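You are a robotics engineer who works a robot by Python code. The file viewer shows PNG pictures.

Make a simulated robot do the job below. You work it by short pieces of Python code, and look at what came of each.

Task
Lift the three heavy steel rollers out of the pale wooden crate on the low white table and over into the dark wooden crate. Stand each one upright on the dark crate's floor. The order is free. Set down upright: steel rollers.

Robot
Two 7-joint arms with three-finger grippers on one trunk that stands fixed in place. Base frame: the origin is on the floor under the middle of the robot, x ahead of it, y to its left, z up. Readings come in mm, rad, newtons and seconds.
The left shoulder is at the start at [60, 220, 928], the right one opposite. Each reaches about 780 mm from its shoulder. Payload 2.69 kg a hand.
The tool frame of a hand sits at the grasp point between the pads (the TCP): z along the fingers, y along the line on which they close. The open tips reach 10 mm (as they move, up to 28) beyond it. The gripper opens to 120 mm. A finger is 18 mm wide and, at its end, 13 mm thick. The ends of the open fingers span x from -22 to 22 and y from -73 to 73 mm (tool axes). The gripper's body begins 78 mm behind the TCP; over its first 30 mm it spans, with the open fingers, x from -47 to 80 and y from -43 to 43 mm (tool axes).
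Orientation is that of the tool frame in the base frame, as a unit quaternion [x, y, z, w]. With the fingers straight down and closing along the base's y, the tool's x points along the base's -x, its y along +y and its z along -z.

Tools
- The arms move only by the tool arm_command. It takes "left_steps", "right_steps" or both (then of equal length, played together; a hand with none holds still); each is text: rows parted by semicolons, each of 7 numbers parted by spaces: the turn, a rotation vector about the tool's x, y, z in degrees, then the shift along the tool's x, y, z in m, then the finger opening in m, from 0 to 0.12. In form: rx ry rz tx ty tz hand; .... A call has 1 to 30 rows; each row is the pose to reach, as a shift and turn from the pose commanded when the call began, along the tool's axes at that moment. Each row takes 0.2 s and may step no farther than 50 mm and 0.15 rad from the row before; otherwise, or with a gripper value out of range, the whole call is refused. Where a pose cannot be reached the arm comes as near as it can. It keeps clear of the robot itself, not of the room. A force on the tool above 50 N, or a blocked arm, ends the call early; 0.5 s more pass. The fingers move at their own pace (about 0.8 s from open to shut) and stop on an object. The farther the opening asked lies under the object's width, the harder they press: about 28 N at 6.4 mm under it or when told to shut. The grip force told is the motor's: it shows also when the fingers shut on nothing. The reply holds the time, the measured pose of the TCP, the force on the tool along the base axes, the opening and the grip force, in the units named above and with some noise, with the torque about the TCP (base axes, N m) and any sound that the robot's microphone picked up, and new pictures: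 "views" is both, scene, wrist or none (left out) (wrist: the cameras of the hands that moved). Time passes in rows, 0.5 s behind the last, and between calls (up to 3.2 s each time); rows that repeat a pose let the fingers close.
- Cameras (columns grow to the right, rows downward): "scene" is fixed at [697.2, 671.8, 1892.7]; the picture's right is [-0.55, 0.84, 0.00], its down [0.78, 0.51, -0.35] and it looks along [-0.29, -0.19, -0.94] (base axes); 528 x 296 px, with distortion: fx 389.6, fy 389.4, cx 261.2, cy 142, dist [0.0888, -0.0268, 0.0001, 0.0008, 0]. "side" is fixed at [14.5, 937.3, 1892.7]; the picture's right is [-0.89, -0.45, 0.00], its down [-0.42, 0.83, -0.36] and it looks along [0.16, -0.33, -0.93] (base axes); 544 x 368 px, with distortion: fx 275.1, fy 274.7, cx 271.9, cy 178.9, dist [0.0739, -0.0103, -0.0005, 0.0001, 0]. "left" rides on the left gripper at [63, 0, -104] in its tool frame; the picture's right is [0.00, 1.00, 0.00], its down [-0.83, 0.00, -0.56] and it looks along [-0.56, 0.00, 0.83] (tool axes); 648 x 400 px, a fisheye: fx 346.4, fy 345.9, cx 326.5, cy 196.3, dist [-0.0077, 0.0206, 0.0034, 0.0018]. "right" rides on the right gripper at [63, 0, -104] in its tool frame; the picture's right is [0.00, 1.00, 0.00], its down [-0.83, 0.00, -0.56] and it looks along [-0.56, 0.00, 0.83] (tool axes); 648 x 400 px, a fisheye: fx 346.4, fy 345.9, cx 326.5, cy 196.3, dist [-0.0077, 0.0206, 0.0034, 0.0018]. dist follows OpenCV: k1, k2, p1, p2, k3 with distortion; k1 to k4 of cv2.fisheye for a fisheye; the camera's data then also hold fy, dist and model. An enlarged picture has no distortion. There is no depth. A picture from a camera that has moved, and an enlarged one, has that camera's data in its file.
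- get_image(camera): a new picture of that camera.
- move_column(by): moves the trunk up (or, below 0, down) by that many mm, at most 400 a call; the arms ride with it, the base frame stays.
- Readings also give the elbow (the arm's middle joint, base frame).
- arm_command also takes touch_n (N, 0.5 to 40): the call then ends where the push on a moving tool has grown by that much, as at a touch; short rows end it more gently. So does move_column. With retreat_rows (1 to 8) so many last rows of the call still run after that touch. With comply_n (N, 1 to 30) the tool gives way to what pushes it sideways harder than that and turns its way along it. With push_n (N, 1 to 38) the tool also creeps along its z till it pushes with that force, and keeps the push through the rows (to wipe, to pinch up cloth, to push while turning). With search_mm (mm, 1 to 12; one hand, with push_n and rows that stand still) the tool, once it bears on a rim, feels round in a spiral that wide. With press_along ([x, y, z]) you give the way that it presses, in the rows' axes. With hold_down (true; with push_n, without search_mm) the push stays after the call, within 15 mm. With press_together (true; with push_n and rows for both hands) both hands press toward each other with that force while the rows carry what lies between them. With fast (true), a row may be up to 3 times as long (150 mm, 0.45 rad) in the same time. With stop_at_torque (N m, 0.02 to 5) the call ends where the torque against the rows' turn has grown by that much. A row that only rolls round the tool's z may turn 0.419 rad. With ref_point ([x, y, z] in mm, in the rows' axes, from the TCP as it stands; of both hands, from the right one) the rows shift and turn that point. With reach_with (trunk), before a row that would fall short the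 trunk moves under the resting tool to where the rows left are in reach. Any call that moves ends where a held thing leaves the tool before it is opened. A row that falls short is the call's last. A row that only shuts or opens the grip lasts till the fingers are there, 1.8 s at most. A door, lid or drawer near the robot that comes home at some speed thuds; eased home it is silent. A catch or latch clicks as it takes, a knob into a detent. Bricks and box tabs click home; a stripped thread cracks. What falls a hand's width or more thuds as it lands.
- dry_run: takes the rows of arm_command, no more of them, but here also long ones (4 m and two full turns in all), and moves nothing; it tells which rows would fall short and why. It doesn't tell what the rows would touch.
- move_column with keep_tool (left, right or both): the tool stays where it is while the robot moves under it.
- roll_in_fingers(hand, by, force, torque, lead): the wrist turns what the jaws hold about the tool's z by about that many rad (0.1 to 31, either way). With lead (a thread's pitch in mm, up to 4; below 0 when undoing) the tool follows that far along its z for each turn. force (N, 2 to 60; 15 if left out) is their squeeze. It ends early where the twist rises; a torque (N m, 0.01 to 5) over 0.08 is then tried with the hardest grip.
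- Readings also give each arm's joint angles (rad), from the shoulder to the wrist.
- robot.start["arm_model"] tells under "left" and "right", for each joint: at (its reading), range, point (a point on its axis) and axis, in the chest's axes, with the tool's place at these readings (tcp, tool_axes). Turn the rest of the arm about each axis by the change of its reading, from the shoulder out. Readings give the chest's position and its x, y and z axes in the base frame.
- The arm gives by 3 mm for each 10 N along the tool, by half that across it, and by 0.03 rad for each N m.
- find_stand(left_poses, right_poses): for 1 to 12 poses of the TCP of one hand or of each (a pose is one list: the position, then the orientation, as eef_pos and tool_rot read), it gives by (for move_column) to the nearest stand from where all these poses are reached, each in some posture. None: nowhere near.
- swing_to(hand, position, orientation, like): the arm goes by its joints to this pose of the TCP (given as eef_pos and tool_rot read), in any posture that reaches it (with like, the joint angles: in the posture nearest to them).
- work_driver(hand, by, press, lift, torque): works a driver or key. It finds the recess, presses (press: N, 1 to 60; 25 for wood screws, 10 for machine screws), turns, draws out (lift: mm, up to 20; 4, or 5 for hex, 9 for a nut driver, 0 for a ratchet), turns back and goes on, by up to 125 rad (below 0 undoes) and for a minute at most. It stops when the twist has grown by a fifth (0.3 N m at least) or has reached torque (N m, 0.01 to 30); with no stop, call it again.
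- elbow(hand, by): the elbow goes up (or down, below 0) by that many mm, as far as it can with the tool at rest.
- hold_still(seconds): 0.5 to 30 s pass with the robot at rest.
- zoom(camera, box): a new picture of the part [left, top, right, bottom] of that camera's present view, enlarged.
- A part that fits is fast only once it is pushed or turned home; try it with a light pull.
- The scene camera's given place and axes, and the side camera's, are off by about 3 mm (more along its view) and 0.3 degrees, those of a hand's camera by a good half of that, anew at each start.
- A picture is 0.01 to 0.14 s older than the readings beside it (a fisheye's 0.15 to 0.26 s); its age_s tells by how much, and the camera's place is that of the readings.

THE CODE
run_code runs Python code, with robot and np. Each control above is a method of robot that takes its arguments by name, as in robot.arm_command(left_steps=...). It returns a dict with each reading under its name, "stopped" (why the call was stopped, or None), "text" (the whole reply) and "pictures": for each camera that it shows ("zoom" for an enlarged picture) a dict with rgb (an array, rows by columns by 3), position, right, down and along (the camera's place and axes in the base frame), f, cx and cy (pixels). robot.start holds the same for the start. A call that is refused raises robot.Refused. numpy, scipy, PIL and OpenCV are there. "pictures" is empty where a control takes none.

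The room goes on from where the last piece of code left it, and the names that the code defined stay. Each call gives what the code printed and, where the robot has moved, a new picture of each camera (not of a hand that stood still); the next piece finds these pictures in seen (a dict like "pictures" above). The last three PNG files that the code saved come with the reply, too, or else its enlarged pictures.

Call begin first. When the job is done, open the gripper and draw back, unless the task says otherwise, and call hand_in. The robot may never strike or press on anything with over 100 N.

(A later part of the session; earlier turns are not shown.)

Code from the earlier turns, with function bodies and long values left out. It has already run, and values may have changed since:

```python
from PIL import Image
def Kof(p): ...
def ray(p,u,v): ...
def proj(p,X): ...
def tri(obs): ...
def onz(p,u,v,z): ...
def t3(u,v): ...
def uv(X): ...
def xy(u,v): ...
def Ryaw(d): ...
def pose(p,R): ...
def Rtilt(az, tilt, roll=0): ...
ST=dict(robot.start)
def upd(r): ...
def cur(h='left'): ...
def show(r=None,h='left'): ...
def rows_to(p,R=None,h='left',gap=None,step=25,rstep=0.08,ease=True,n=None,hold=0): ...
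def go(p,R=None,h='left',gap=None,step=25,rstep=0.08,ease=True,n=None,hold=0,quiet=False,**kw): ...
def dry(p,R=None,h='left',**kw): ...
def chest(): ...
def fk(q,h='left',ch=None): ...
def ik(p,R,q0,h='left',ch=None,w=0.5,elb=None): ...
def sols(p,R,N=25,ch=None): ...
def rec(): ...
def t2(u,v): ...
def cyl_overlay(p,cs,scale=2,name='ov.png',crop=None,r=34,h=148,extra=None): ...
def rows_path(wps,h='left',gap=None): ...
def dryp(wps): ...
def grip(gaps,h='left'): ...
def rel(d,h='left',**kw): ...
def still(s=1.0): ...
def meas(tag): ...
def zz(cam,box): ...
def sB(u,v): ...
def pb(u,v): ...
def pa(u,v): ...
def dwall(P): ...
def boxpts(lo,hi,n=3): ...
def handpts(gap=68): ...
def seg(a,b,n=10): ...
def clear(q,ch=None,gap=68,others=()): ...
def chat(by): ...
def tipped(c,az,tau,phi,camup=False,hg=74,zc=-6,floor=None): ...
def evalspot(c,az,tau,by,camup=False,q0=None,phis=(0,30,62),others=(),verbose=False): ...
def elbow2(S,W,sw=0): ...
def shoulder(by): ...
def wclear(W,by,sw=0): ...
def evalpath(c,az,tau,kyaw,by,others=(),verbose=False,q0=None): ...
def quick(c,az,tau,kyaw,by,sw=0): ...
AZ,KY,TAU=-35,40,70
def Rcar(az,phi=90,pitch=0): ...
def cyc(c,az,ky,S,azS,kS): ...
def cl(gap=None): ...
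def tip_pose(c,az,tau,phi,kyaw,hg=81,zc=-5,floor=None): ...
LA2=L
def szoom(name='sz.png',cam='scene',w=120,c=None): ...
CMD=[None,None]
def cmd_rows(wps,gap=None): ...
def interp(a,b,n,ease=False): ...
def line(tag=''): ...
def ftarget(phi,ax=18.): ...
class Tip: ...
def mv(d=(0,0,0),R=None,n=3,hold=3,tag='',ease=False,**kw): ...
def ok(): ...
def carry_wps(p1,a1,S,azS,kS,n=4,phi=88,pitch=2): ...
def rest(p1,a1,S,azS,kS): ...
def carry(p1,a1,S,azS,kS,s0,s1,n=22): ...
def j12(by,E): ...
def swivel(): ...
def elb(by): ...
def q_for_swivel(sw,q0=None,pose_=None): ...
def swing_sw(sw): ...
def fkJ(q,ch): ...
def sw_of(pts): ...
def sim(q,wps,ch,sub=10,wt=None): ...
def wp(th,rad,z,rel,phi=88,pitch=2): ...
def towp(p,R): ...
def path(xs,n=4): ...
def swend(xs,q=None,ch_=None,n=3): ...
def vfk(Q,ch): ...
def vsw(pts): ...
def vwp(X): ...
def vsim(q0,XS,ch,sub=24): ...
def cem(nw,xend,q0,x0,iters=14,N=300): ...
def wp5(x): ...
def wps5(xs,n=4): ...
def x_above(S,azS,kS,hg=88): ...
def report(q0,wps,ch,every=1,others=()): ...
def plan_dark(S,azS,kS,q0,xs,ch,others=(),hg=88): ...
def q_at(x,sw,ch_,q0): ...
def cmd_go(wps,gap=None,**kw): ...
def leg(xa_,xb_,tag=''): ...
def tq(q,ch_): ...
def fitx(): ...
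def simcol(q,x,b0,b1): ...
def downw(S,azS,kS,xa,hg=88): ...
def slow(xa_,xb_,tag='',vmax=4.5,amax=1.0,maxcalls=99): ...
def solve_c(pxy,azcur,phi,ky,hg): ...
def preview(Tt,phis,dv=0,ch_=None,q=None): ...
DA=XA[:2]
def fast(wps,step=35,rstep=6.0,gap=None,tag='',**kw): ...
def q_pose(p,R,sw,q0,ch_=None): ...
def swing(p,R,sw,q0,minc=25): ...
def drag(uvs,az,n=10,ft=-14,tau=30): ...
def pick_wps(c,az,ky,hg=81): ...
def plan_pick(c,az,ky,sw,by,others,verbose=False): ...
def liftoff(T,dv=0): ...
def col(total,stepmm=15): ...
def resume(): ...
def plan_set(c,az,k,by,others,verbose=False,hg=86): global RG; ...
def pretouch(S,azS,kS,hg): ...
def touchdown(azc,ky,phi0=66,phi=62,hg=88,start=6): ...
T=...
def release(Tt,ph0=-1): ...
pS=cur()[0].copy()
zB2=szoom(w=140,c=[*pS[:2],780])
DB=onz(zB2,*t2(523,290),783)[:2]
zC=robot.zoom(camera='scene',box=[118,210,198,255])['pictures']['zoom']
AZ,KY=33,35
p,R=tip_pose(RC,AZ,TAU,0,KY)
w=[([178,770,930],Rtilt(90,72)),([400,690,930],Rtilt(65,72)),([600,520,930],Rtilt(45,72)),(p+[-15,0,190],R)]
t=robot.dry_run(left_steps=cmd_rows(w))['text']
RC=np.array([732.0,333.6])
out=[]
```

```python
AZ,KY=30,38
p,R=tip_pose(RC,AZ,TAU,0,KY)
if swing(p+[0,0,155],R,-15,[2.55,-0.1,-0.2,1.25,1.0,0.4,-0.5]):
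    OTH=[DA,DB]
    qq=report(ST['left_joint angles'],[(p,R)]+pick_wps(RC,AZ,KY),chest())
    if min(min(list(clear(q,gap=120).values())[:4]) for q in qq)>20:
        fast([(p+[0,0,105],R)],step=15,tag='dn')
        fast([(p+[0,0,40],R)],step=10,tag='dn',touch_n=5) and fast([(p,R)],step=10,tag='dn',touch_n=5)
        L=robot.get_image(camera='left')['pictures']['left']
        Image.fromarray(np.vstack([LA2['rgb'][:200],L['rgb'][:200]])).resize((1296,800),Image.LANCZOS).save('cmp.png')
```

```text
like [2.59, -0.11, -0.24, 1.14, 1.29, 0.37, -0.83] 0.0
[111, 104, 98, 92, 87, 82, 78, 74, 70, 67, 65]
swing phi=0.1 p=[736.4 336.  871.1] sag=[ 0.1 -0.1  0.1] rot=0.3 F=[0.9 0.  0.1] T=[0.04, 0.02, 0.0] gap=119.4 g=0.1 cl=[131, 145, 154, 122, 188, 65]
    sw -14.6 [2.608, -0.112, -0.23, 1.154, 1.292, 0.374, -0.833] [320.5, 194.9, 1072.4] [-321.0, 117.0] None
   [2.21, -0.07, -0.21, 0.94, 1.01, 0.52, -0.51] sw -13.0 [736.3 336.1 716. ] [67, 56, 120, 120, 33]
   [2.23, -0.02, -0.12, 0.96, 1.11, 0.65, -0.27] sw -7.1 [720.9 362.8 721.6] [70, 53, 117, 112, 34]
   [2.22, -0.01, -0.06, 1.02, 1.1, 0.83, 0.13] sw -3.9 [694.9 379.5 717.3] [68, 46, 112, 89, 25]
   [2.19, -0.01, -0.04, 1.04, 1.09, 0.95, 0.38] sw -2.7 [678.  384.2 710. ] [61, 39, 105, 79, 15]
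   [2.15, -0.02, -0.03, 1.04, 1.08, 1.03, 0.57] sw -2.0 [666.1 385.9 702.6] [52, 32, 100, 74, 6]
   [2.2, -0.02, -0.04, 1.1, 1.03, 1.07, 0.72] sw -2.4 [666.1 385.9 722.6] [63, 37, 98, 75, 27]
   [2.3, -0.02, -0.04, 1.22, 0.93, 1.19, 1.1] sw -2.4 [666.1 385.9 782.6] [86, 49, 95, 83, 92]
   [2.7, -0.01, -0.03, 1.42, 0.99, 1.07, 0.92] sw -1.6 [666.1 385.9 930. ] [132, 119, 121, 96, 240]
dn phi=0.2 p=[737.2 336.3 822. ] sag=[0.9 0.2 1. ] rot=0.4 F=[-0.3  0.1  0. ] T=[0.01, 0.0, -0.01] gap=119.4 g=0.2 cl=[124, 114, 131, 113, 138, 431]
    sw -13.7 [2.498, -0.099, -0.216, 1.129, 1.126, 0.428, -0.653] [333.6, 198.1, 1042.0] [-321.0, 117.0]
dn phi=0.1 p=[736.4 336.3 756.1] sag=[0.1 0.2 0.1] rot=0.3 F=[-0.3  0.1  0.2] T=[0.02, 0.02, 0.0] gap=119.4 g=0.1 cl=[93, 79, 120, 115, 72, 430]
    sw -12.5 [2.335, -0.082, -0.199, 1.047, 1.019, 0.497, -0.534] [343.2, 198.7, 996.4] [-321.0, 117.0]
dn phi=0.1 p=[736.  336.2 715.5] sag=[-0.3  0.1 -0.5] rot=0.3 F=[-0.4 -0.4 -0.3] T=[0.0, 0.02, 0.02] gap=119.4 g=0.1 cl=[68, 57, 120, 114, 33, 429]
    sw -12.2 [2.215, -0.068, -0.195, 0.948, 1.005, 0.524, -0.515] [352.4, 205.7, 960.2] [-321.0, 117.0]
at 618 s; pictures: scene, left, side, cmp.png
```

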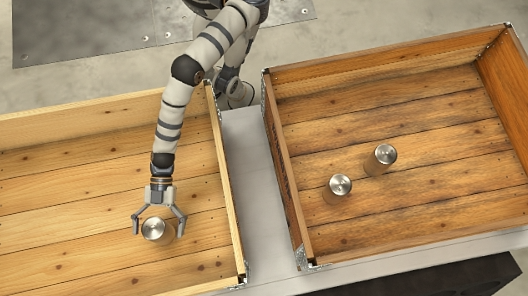

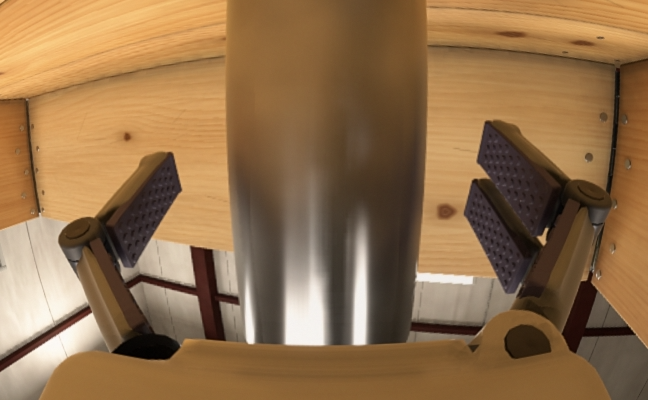

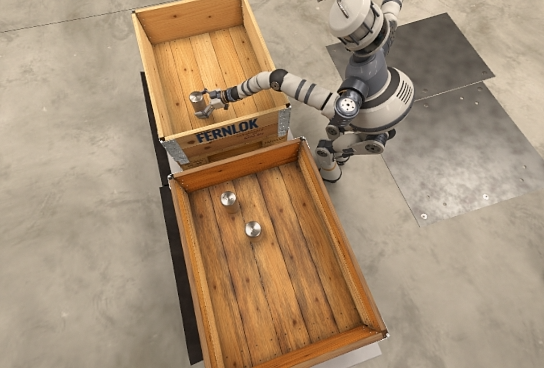

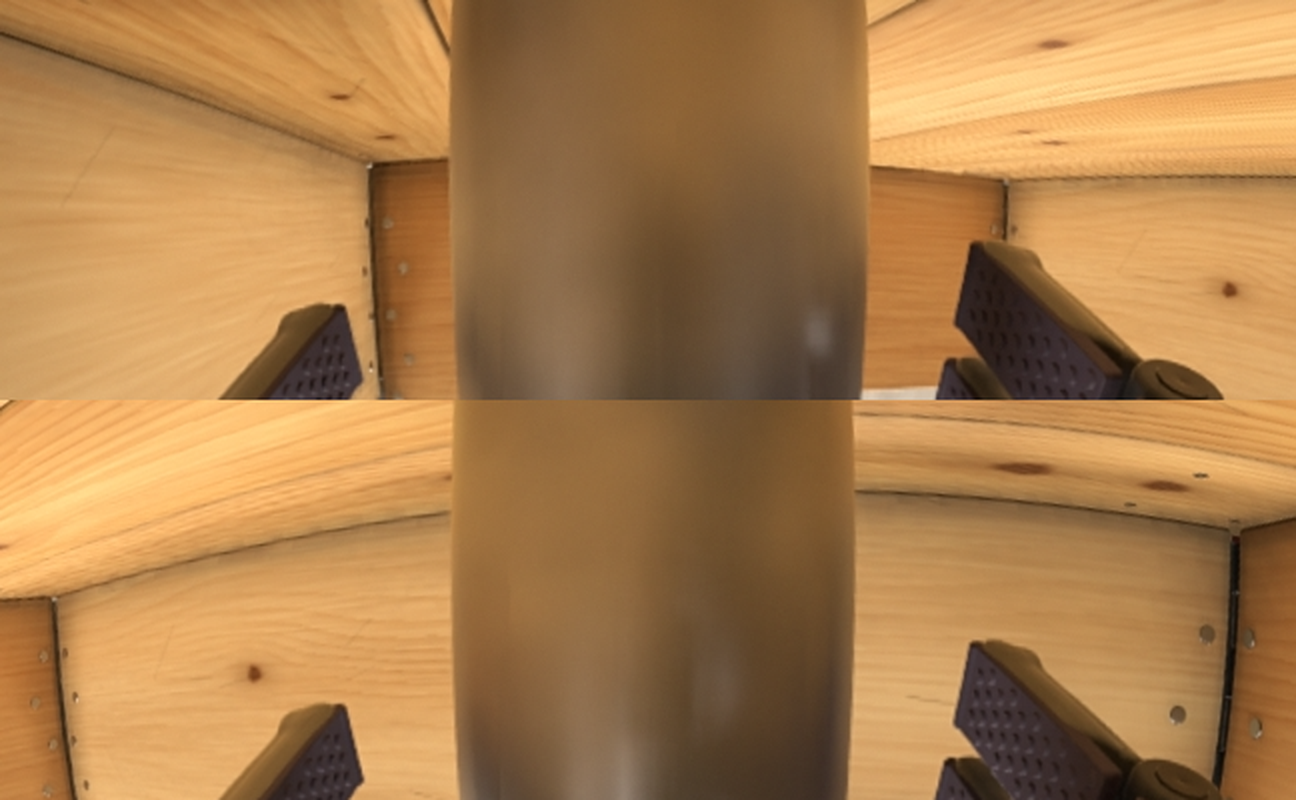

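```python
f=np.array([np.cos(np.radians(AZ)),np.sin(np.radians(AZ)),0])
mv(4*f,n=2,hold=1)
RC2=RC+4*f[:2]
grip([0.1,0.085,0.075,0.069,0.062,0.05,0,0,0])
T=Tip(RC2,AZ,KY); T.off=CMD[0]-T.nom(0)[0]
for ph in [0,0,3,6,10,15,20,25,30,35,40,44,48,52]:
    if not T.step(ph,ft=ftarget(ph,17)): break
print(swivel(),ST['left_joint angles'],ST['trunk travel left (down, up)'])
szoom(w=160);
```

```text
phi=0.1 p=[740.  337.3 714.9] sag=[ 0.2 -0.8 -1.1] rot=0.3 F=[ 0.6  0.5 -0.3] T=[-0.02, -0.02, 0.0] gap=119.4 g=0.0 cl=[65, 55, 122, 110, 33, 431]
t=621.3 stop=None p=[739.9 337.7 716.1] uv=[ 762.  -284.4] z=[0.813, 0.47, -0.345] y=[-0.501, 0.866, -0.001]
   F=[-1.3, 1.8, -0.3] T=[-0.13, -0.14, -0.35] gap=66.5 grip=26.9 q=[2.204, -0.063, -0.197, 0.916, 1.033, 0.51, -0.552] elb=[350.5, 208.0, 961.4] chest=[38.9, -0.7, 958.5] trav=[-321.0, 117.0]
   >> ["left joints allow a turn about the tool's z of: [6.283, -4.887]", 'stops so far: 4, the hardest at 55 N']
[0 off=[-0.1  0.1  2.5]] phi=-0.1 p=[739.9 337.7 716.1] sag=[ 0.2 -0.5 -2.4] rot=0.2 F=[-1.2 -0.7 -4.9] T=[0.21, 0.17, 0.25] gap=66.5 g=27.3 cl=[66, 56, 121, 117, 34, 437]
[0 off=[-0.2  0.1  4.3]] phi=-0.2 p=[739.9 337.7 716.1] sag=[ 0.3 -0.5 -4.2] rot=0.4 F=[ -3.3   1.1 -10.4] T=[0.05, -0.09, -0.32] gap=66.5 g=27.0 cl=[66, 55, 120, 117, 34, 436]
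[3 off=[-0.4  0.2  5.3]] phi=2.0 p=[738.  342.6 717.4] sag=[-0.  -0.1 -5.4] rot=1.1 F=[  1.9  -3.9 -14.1] T=[0.49, 0.13, -0.01] gap=66.5 g=27.6 cl=[66, 57, 123, 116, 34, 437]
[6 off=[-0.3 -0.1  5.8]] phi=5.1 p=[737.1 345.3 719.9] sag=[ 0.7 -1.4 -4.6] rot=0.9 F=[  1.1  -2.7 -16.6] T=[0.37, 0.11, -0.03] gap=66.5 g=27.1 cl=[67, 57, 123, 116, 34, 436]
[10 off=[-0.2 -0.3  5.9]] phi=9.2 p=[734.2 352.6 721.6] sag=[ 0.5  0.6 -4.3] rot=0.8 F=[ -0.4  -3.2 -17.9] T=[0.26, 0.21, 0.08] gap=66.5 g=27.6 cl=[68, 56, 121, 115, 35, 433]
[15 off=[-0.2 -0.5  5.8]] phi=14.1 p=[730.7 359.4 722.7] sag=[ 1.4  1.1 -4.3] rot=1.0 F=[ -1.4   0.7 -18.4] T=[0.48, 0.23, -0.03] gap=66.5 g=27.3 cl=[68, 54, 120, 115, 35, 430]
[20 off=[-0.3 -0.5  5.8]] phi=19.2 p=[724.2 365.3 723.1] sag=[ 0.2  1.  -4.3] rot=0.8 F=[ -1.1   1.3 -24.9] T=[0.37, 0.15, -0.02] gap=66.5 g=27.7 cl=[71, 55, 119, 114, 36, 423]
[25 off=[-0.4 -0.4  4.8]] phi=24.4 p=[717.3 369.9 724.6] sag=[-0.8  0.3 -1.7] rot=0.7 F=[ -2.7   0.  -21.4] T=[0.22, 0.13, 0.04] gap=66.5 g=27.3 cl=[71, 53, 117, 106, 36, 414]
[30 off=[-0.6 -0.4  4.6]] phi=29.4 p=[712.  375.1 723.3] sag=[ 0.5  0.9 -2. ] rot=0.8 F=[ -3.3   1.6 -22.1] T=[0.33, 0.18, -0.01] gap=66.5 g=26.8 cl=[71, 51, 115, 99, 35, 405]
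[35 off=[-0.8 -0.3  4.4]] phi=34.6 p=[704.5 379.1 721.5] sag=[-0.1  1.  -2.2] rot=0.4 F=[ -3.4   1.8 -22.2] T=[0.22, 0.1, -0.03] gap=66.5 g=27.3 cl=[70, 49, 113, 94, 32, 399]
[40 off=[-1.1 -0.2  4.4]] phi=39.4 p=[695.6 383.4 719.6] sag=[-1.7  2.1 -2. ] rot=0.6 F=[ -3.9   2.1 -22.6] T=[0.21, 0.04, -0.04] gap=66.5 g=26.6 cl=[69, 47, 112, 89, 28, 394]
[44 off=[-1.3 -0.   4.5]] phi=43.6 p=[691.1 385.3 716.6] sag=[-0.3  1.9 -3.2] rot=0.4 F=[ -4.7   1.8 -21.5] T=[0.12, 0.0, -0.05] gap=66.5 g=27.0 cl=[67, 44, 109, 84, 24, 390]
[48 off=[-1.7  0.1  5.1]] phi=47.8 p=[686.1 387.2 714.1] sag=[ 0.7  2.1 -3.8] rot=0.3 F=[ -2.6   0.3 -27.2] T=[0.19, -0.14, 0.0] gap=66.5 g=27.6 cl=[66, 42, 106, 81, 20, 387]
[52 off=[-1.8  0.1  5.2]] phi=51.7 p=[679.9 388.3 710.4] sag=[ 0.2  1.9 -4.8] rot=0.4 F=[ -3.5   1.8 -26.8] T=[0.16, -0.1, -0.05] gap=66.5 g=27.3 cl=[63, 39, 103, 78, 16, 385]
-2.3 [2.201, -0.005, -0.038, 1.054, 1.079, 0.944, 0.386] [-321.0, 117.0]
at 640 s; pictures: scene, left, side, sz.png
```

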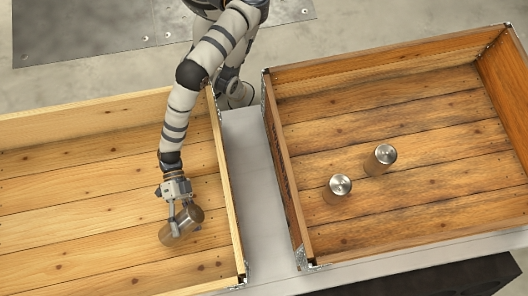

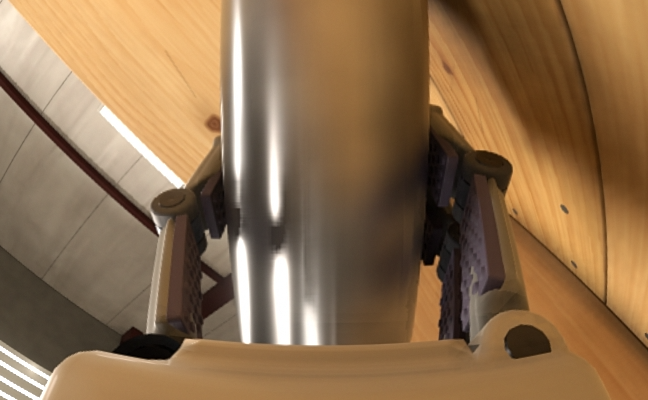

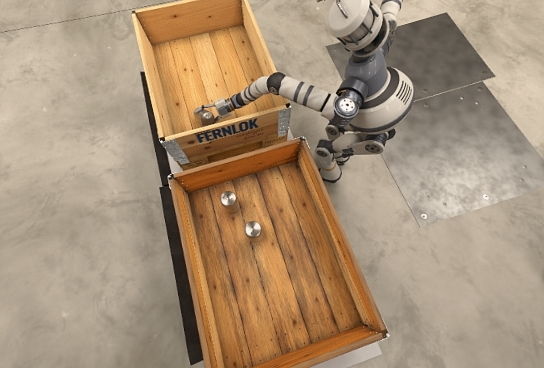

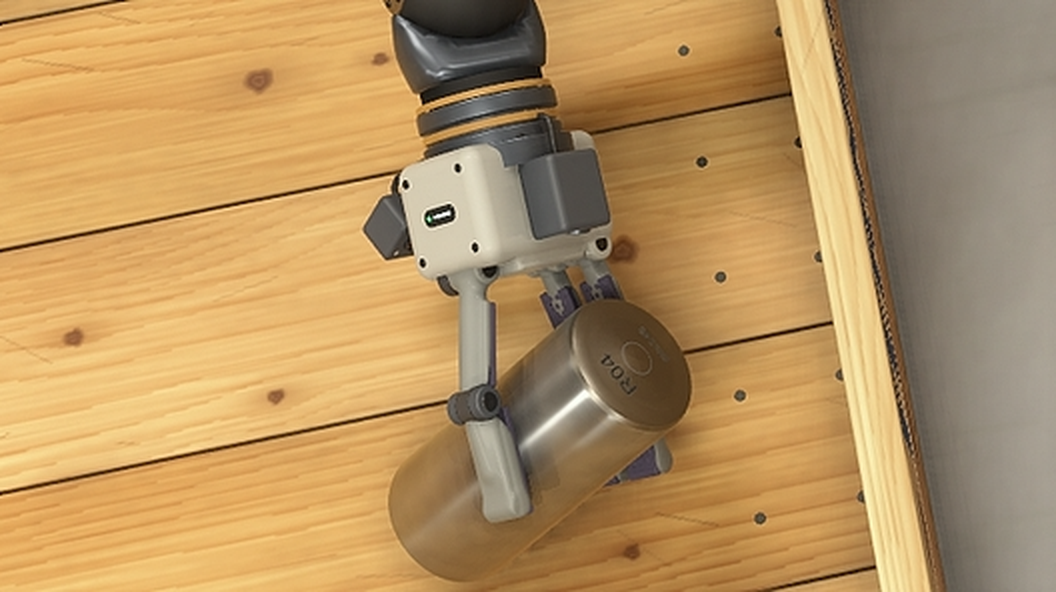

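```python
az1=liftoff(T,dv=0)
szoom(w=140);
```

```text
[55 off=[-2.1  0.3  6.3]] phi=54.8 p=[675.3 387.8 708.5] sag=[-0.   0.6 -5.5] rot=0.3 F=[ -2.6   0.9 -29.3] T=[0.26, -0.14, 0.03] gap=66.5 g=26.5 cl=[60, 36, 102, 75, 13, 383]
[58 off=[-2.3  0.3  7.4]] phi=57.6 p=[671.1 387.8 706.9] sag=[-0.1 -0.  -5.7] rot=0.5 F=[ -1.1  -0.4 -33. ] T=[0.15, -0.05, -0.08] gap=66.5 g=27.5 cl=[58, 34, 100, 74, 10, 382]
[61 off=[-2.3  0.3  8.5]] phi=60.3 p=[667.8 389.9 703.5] sag=[ 0.5  1.7 -7.5] rot=0.8 F=[  1.8  -1.1 -36.7] T=[0.16, -0.03, -0.07] gap=66.5 g=27.0 cl=[55, 33, 100, 74, 8, 383]
up3 phi=59.8 p=[667.8 390.9 705.4] sag=[ 0.5  2.7 -8.6] rot=1.2 F=[  0.2   0.2 -39.5] T=[0.41, 0.17, 0.0] gap=66.5 g=27.2 cl=[57, 34, 99, 73, 8, 382]
up7 phi=61.2 p=[667.3 390.4 706.1] sag=[  0.    2.2 -11.9] rot=1.8 F=[ -0.6   0.  -41.9] T=[0.64, 0.36, -0.03] gap=66.0 g=25.8 cl=[58, 34, 99, 73, 11, 382]
up13 phi=65.9 p=[666.3 389.5 712. ] sag=[ -1.    1.3 -12. ] rot=2.1 F=[ -0.2   0.2 -41.1] T=[0.6, 0.4, 0.03] gap=66.0 g=25.9 cl=[60, 35, 97, 74, 17, 383]
a phi=77.0 p=[667.  388.2 741.3] sag=[-0.3 -0.  -7.7] rot=1.3 F=[  0.   -0.4 -41.8] T=[0.66, 0.41, 0.0] gap=66.0 g=25.5 cl=[71, 40, 96, 78, 47, 387]
   >> ['stops so far: 5, the hardest at 55 N', 'stopped in row 9 (left hand): the force on the tool passed its limit at 52 N (the readings are from after the stop); the commanded pose is now the measured one']
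b phi=79.2 p=[665.3 387.4 737.1] sag=[0. 0. 0.] rot=0.0 F=[  4.3   1.  -37.6] T=[0.6, 0.51, 0.21] gap=66.3 g=28.5 cl=[69, 37, 92, 76, 45, 385]
-3.1 [2.239, -0.021, -0.049, 1.192, 0.948, 1.133, 0.993] [-321.0, 117.0]
at 654 s; hardest force stop 52 N; pictures: scene, left, side, sz.png
```

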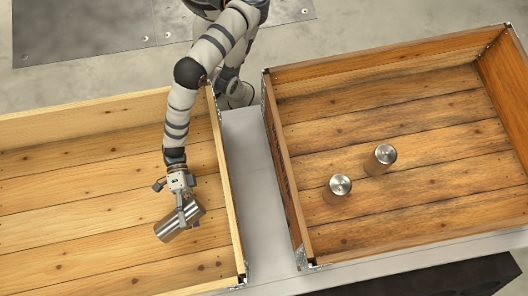

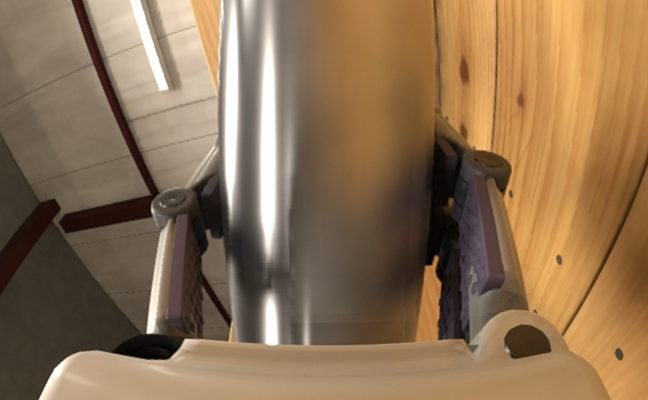

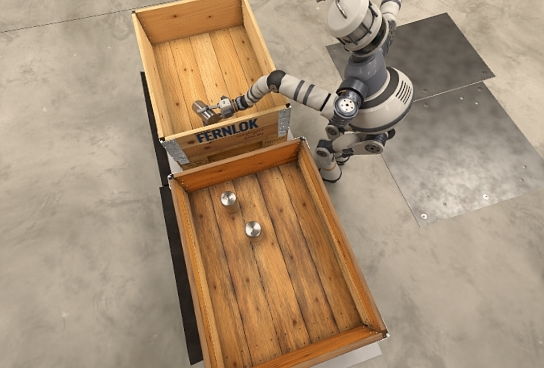

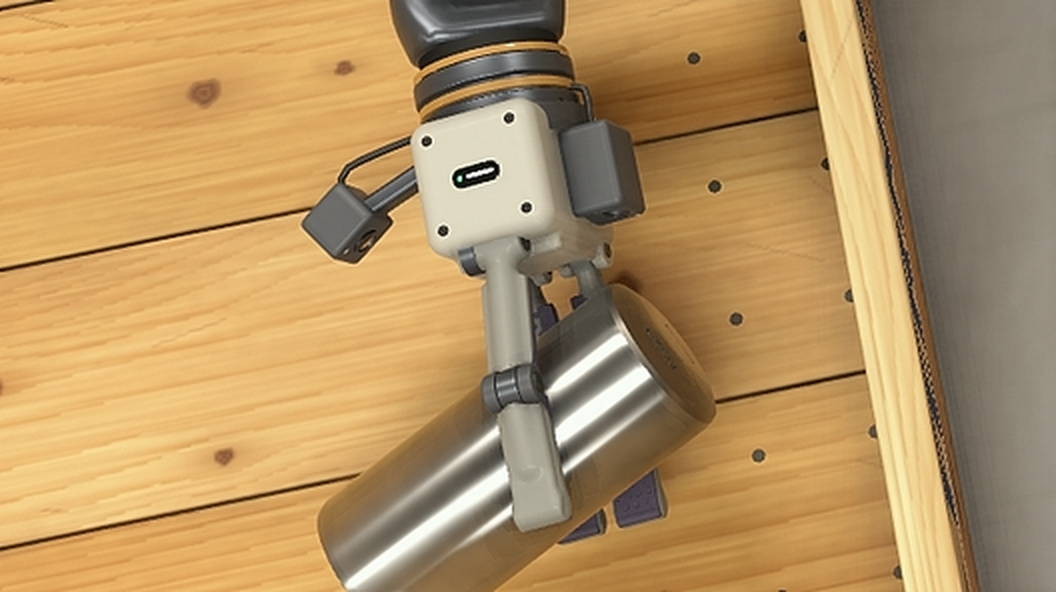

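```python
r=upd(robot.hold_still(seconds=1.0)); line('still')
def com(az):
    T_=np.array(ST['left_wrist_torque']); d=np.array([T_[1],-T_[0]])/41.3*1000
    f=np.array([np.cos(np.radians(az)),np.sin(np.radians(az))]); a=np.array([-f[1],f[0]]); return (round(float(d@a),1),round(float(d@f),1))
print('COM axial, forward',com(az1))
mv([0,0,714-cur()[0][2]],Rcar(az1,77,0.5),n=14,ease=True,tag='low')
if ok(): mv([0,0,710-cur()[0][2]],Rcar(az1,68),n=14,ease=True,tag='tilt')
print('COM',com(az1))
if ok(): T=touchdown(az1,KY,phi0=68,phi=64,hg=90,start=3)
```

```text
still phi=78.5 p=[663.  386.5 734.2] sag=[-2.3 -0.9 -2.9] rot=1.2 F=[  0.4  -0.3 -41.3] T=[0.7, 0.42, 0.01] gap=66.3 g=27.9 cl=[73, 38, 91, 75, 43, 384]
COM axial, forward (-15.9, -11.8)
low phi=76.9 p=[663.6 386.3 715.5] sag=[-1.7 -1.1 -1.4] rot=1.4 F=[ -0.2   0.1 -41.3] T=[0.71, 0.41, 0.0] gap=66.3 g=27.3 cl=[59, 32, 93, 76, 23, 385]
tilt phi=68.2 p=[661.9 386.8 708.4] sag=[-3.4 -0.6 -3. ] rot=1.5 F=[  0.5  -0.2 -42. ] T=[0.65, 0.42, 0.05] gap=66.3 g=27.3 cl=[62, 36, 96, 74, 14, 384]
COM (-15.4, -10.7)
near phi=63.8 p=[668.5 386.2 707.6] sag=[-1.8 -0.7 -2.1] rot=1.4 F=[  0.9  -0.1 -41.4] T=[0.66, 0.34, 0.0] gap=66.3 g=27.4 cl=[62, 36, 97, 73, 11, 383]
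dn phi=63.7 p=[666.  384.6 705.6] sag=[-4.3 -2.3 -2.6] rot=1.5 F=[ -0.7  -0.4 -41. ] T=[0.67, 0.39, 0.0] gap=66.3 g=27.1 cl=[61, 36, 98, 74, 10, 384]
dn phi=63.7 p=[666.7 386.5 704.7] sag=[-3.6 -0.4 -2. ] rot=1.5 F=[  0.5  -0.7 -41.2] T=[0.69, 0.37, 0.02] gap=66.3 g=27.7 cl=[60, 35, 98, 74, 9, 383]
dn phi=63.8 p=[667.1 386.3 710.7] sag=[-3.2 -0.6  5.5] rot=1.6 F=[ -0.5   0.5 -41.5] T=[0.64, 0.37, -0.02] gap=66.3 g=27.3 cl=[64, 37, 98, 74, 14, 384]
dn phi=63.8 p=[667.  385.5 709.5] sag=[-3.3 -1.4  5.8] rot=1.4 F=[ -0.6   0.1 -40.9] T=[0.65, 0.38, -0.01] gap=66.3 g=27.3 cl=[63, 37, 99, 75, 13, 384]
dn phi=63.7 p=[667.  386.1 706.6] sag=[-3.3 -0.8  4.4] rot=1.5 F=[ -0.2   0.8 -40.3] T=[0.7, 0.36, -0.01] gap=66.3 g=27.4 cl=[62, 37, 99, 75, 12, 384]
dn phi=63.7 p=[666.2 385.6 706.8] sag=[-4.1 -1.3  6.1] rot=1.5 F=[ -0.6  -0.1 -42. ] T=[0.69, 0.36, 0.02] gap=66.3 g=27.7 cl=[61, 36, 99, 75, 10, 384]
dn phi=63.6 p=[667.4 385.7 704.9] sag=[-2.9 -1.2  5.7] rot=1.5 F=[  0.3   0.3 -42. ] T=[0.69, 0.39, 0.05] gap=66.3 g=27.3 cl=[59, 34, 98, 74, 9, 384]
dn phi=64.0 p=[667.  385.5 704.5] sag=[-3.3 -1.4  6.8] rot=1.5 F=[ -0.8   0.7 -39.4] T=[0.63, 0.36, 0.02] gap=66.3 g=27.6 cl=[59, 34, 98, 74, 9, 384]
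dn phi=64.3 p=[666.2 385.  704. ] sag=[-4.1 -1.9  7.8] rot=1.3 F=[ -1.5   0.3 -36.4] T=[0.57, 0.2, -0.03] gap=66.3 g=27.0 cl=[59, 33, 97, 74, 8, 383]
contact z - nominal 0.336259987164226
at 678 s; pictures: scene, left, side
```

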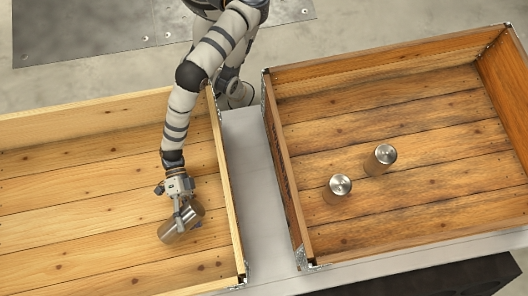

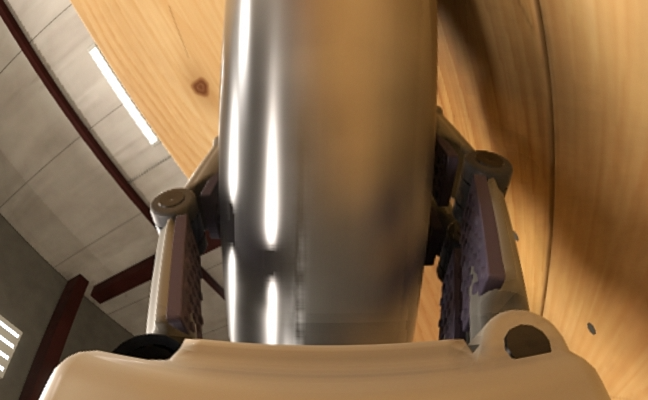

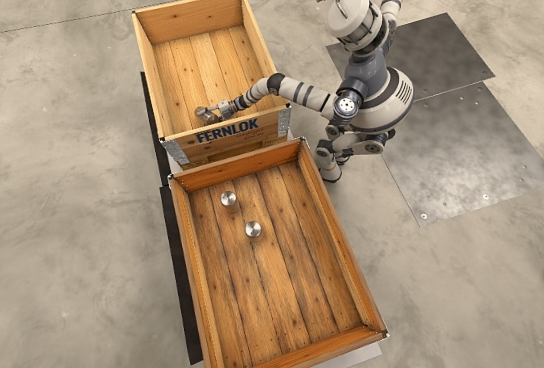

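```python
good=True
for ph in [60,56,52,48,44,40,35,30,25,20,15,10,6,3,0]:
    good=T.step(ph,ft=ftarget(ph,16.5))
    if not good: break
if good:
    for i in range(3): T.step(0,ft=-3)
    cmd_go([tuple(CMD)]*2,gap=0.063); cmd_go([tuple(CMD)]*3,gap=0.073); line('open1'); cmd_go([tuple(CMD)]*2,gap=0.09); cmd_go([tuple(CMD)]*3,gap=0.12); line('open2')
    mv([0,0,12],n=2,hold=2,tag='up')
    L=robot.get_image(camera='left')['pictures']['left']
    Image.fromarray(np.vstack([LA2['rgb'][:200],L['rgb'][:200]])).resize((1296,800),Image.LANCZOS).save('cmp.png')
print(swivel(),ST['left_joint angles'],ST['trunk travel left (down, up)'])
zC=szoom(w=140);
```

```text
[60 off=[-0.1  0.  -8. ]] phi=60.4 p=[672.  384.8 706.1] sag=[-3.4 -1.6  6.1] rot=1.4 F=[ -1.6   0.9 -36.7] T=[0.59, 0.21, -0.01] gap=66.0 g=26.0 cl=[63, 36, 99, 76, 13, 384]
[56 off=[-0.2  0.1 -9.1]] phi=56.6 p=[677.2 383.3 709.8] sag=[-3.7 -2.3  6.9] rot=1.6 F=[ -0.7   0.3 -35.7] T=[0.49, 0.11, 0.01] gap=65.9 g=24.7 cl=[67, 39, 102, 78, 16, 386]
[52 off=[ -0.3   0.1 -10.4]] phi=52.8 p=[684.5 383.3 714.7] sag=[-2.2 -1.3  9.5] rot=1.5 F=[ -2.7   1.3 -32. ] T=[0.46, 0.13, -0.06] gap=65.9 g=24.8 cl=[70, 41, 104, 80, 20, 387]
[48 off=[ -0.5   0.2 -11.5]] phi=48.8 p=[689.9 381.1 717.7] sag=[-2.6 -2.1 10.4] rot=1.6 F=[ -3.9   1.7 -29.7] T=[0.36, 0.08, -0.07] gap=65.9 g=24.7 cl=[73, 45, 106, 83, 25, 389]
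[44 off=[ -0.7   0.3 -12.5]] phi=45.3 p=[695.2 381.3 720.4] sag=[-3.1 -0.2 11.2] rot=1.9 F=[ -1.5   2.4 -26.5] T=[0.24, -0.02, -0.04] gap=65.9 g=23.9 cl=[73, 46, 107, 86, 27, 392]
[40 off=[ -0.8   0.5 -13.3]] phi=41.4 p=[701.  378.7 722.5] sag=[-3.3 -0.7 11.6] rot=1.8 F=[ -3.3   1.1 -23.5] T=[0.2, 0.06, -0.08] gap=65.9 g=24.3 cl=[74, 49, 109, 90, 31, 397]
[35 off=[ -1.1   0.6 -13.8]] phi=36.6 p=[709.  375.  726.3] sag=[-2.6 -1.  13.4] rot=1.7 F=[ -2.8   2.4 -20.3] T=[0.21, -0.07, -0.03] gap=65.9 g=24.1 cl=[75, 50, 110, 94, 35, 402]
[30 off=[ -1.3   0.7 -14. ]] phi=32.3 p=[716.7 371.3 728. ] sag=[-2.  -0.6 13.5] rot=2.5 F=[ -0.2   0.  -13.5] T=[-0.03, -0.2, -0.05] gap=65.9 g=24.5 cl=[76, 54, 113, 101, 39, 410]
[25 off=[ -1.3   0.7 -13.3]] phi=27.3 p=[724.  366.1 730.3] sag=[-1.5 -0.7 13.9] rot=2.5 F=[  2.3  -0.4 -11.3] T=[-0.04, -0.34, 0.08] gap=65.9 g=24.9 cl=[76, 56, 115, 108, 43, 417]
[20 off=[ -1.1   0.7 -12.3]] phi=22.0 p=[730.2 358.9 730.4] sag=[-1.7 -2.  12.7] rot=2.1 F=[  3.7  -1.1 -12.4] T=[0.07, -0.3, 0.04] gap=65.9 g=23.9 cl=[75, 58, 118, 116, 43, 425]
[15 off=[ -0.9   0.6 -11.6]] phi=17.0 p=[736.2 352.4 730.6] sag=[-1.5 -1.9 12.4] rot=2.2 F=[  3.5  -2.3 -13.5] T=[0.09, -0.25, 0.04] gap=65.9 g=24.7 cl=[74, 60, 121, 116, 44, 433]
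[10 off=[ -0.6   0.5 -11.1]] phi=12.0 p=[740.7 343.9 730.5] sag=[-1.9 -3.  12.7] rot=2.1 F=[  3.7  -2.7 -13.4] T=[0.15, -0.15, 0.09] gap=65.3 g=24.3 cl=[72, 62, 124, 115, 43, 438]
[6 off=[ -0.3   0.3 -10.7]] phi=8.0 p=[744.7 338.2 729.4] sag=[-1.2 -2.4 12.4] rot=2.0 F=[  3.7  -5.1 -13.9] T=[0.11, -0.12, 0.06] gap=65.3 g=24.5 cl=[72, 63, 125, 115, 44, 439]
[3 off=[ -0.1  -0.1 -10.3]] phi=5.3 p=[748.8 332.8 727.7] sag=[ 0.8 -2.7 11.5] rot=2.3 F=[  6.4  -4.2 -14.2] T=[0.08, -0.16, 0.07] gap=65.3 g=24.4 cl=[71, 63, 126, 115, 43, 440]
[0 off=[ 0.4 -0.4 -9.9]] phi=1.9 p=[749.  329.2 726.6] sag=[-0.9 -1.1 11.5] rot=2.0 F=[  5.3  -3.6 -15.3] T=[0.15, 0.06, 0.08] gap=65.3 g=24.2 cl=[71, 64, 127, 115, 45, 441]
[0 off=[  0.7  -0.6 -11.8]] phi=1.7 p=[749.4 329.  726.5] sag=[-0.9 -1.1 13.3] rot=1.8 F=[  5.5  -3.  -10.9] T=[0.16, 0.14, 0.08] gap=65.3 g=24.3 cl=[69, 63, 127, 115, 44, 442]
[0 off=[  1.1  -0.8 -13. ]] phi=1.6 p=[750.1 328.8 726.3] sag=[-0.5 -1.  14.3] rot=1.6 F=[ 4.9 -2.4 -9.1] T=[0.17, 0.21, 0.1] gap=65.3 g=24.6 cl=[69, 63, 128, 115, 44, 442]
[0 off=[  1.5  -1.  -13.9]] phi=1.4 p=[750.4 328.7 726.2] sag=[-0.6 -1.  15.1] rot=1.5 F=[ 6.6 -3.  -6.6] T=[0.26, 0.26, 0.06] gap=65.3 g=24.4 cl=[68, 62, 128, 115, 43, 442]
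open1 phi=1.2 p=[748.4 326.2 723.7] sag=[-2.6 -3.5 12.6] rot=1.2 F=[-0.2  0.7 -1.1] T=[0.02, 0.01, -0.04] gap=72.7 g=0.1 cl=[67, 60, 127, 115, 42, 441]
open2 phi=0.8 p=[748.3 326.4 723.2] sag=[-2.7 -3.3 12.1] rot=0.8 F=[-0.2 -0.3  0. ] T=[0.02, 0.0, 0.02] gap=119.7 g=0.1 cl=[67, 60, 127, 108, 42, 442]
up phi=0.7 p=[748.8 329.2 729.4] sag=[-2.2 -0.5  6.3] rot=0.9 F=[-0.1  0.2  0.3] T=[0.0, -0.01, 0.01] gap=119.7 g=0.0 cl=[71, 64, 126, 107, 48, 441]
-13.3 [2.227, -0.073, -0.215, 0.909, 1.021, 0.463, -0.536] [-321.0, 117.0]
at 709 s; pictures: scene, left, side, cmp.png, sz.png
```

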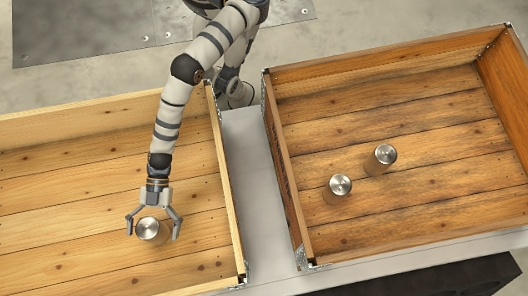

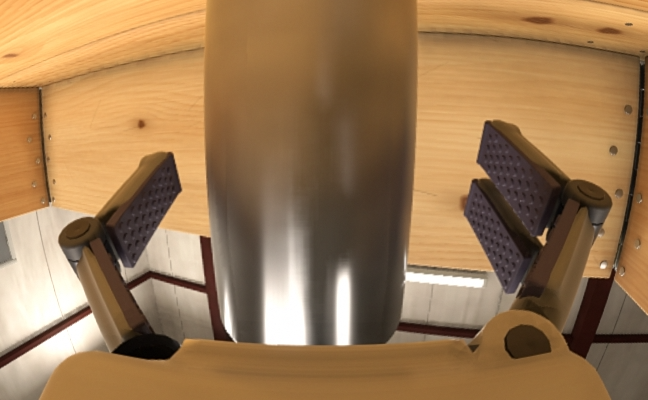

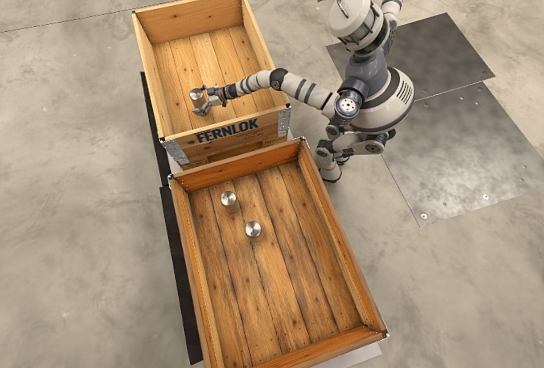

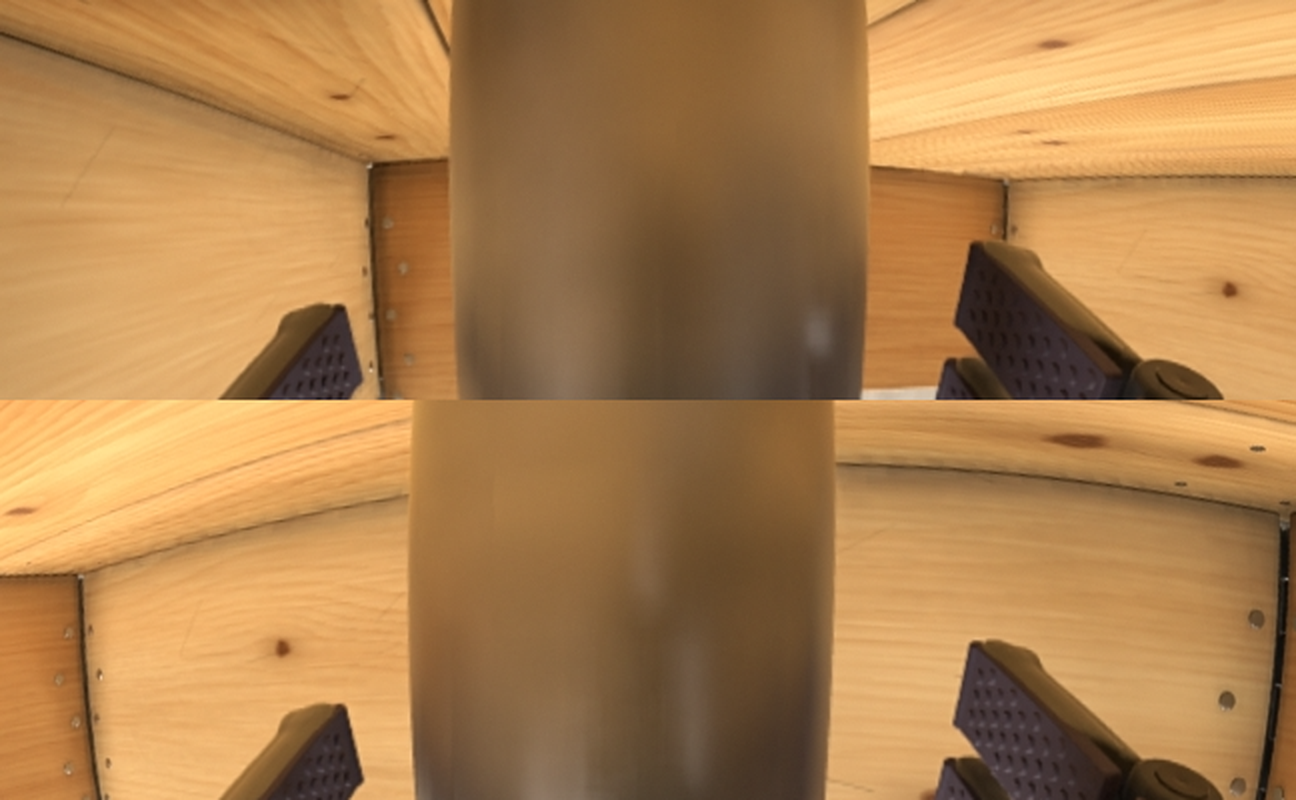

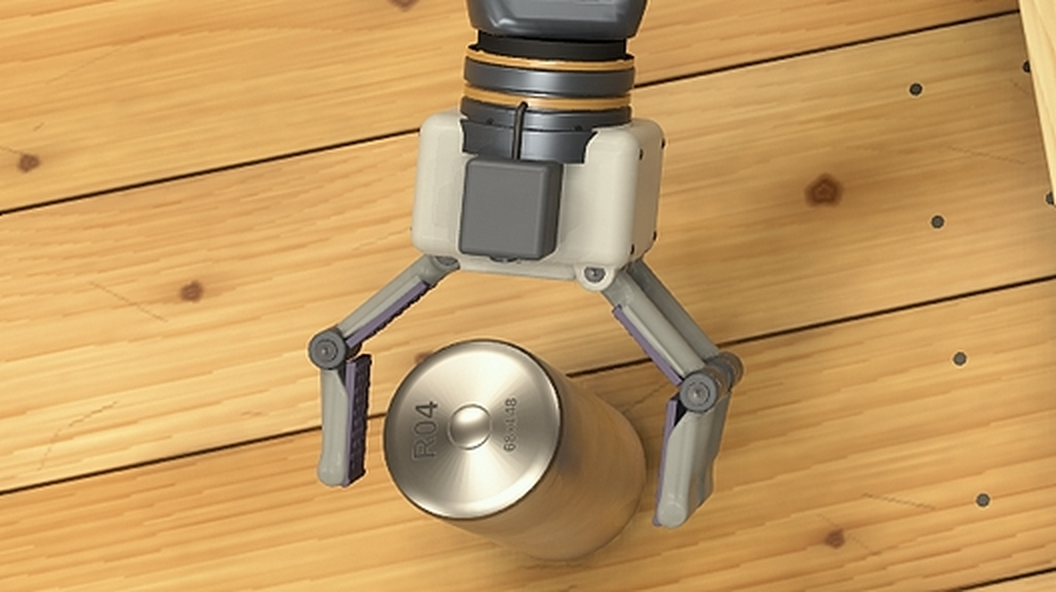

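```python
Xs=onz(zC,*t2(469,427),783); pT,RT=cur(); fh=RT.apply([0,0,1]); fh[2]=0; fh/=np.linalg.norm(fh); yh=np.array([-fh[1],fh[0],0])
Xh=pT-7*fh-5.3*yh; print(Xs,Xh)
RC3=(Xh[:2]*2+Xs[:2]+[1.0,0.7])/3
p,R=tip_pose(RC3,AZ,TAU,0,KY,hg=77,zc=-4)
go(p+[0,0,90],R,step=25,quiet=True); go(p+[0,0,30],R,step=20,quiet=True); go(p,R,step=10,hold=2)
CMD[:]=cur()
L=robot.get_image(camera='left')['pictures']['left']
Image.fromarray(np.vstack([LA2['rgb'][:200],L['rgb'][:200]])).resize((1296,800),Image.LANCZOS).save('cmp.png'); print(p,swivel())
```

```text
[739.8 318.1 783. ] [745.1 321.2 729.4]
t=713.1 stop=None p=[747.6 322.  711.2] uv=[ 756.3 -300.9] z=[0.812, 0.472, -0.343] y=[-0.502, 0.865, 0.003]
   F=[-0.5, -1.1, 0.1] T=[0.0, -0.04, 0.04] gap=119.7 grip=0.1 q=[2.154, -0.089, -0.208, 0.824, 1.157, 0.506, -0.661] elb=[350.5, 197.9, 943.0] chest=[39.3, -0.1, 959.4] trav=[-321.0, 117.0]
   >> ["left joints allow a turn about the tool's z of: [2.443, -4.887]", 'stops so far: 5, the hardest at 55 N']
[747.1 322.4 712. ] -12.9
at 713 s; pictures: scene, left, side, cmp.png
```

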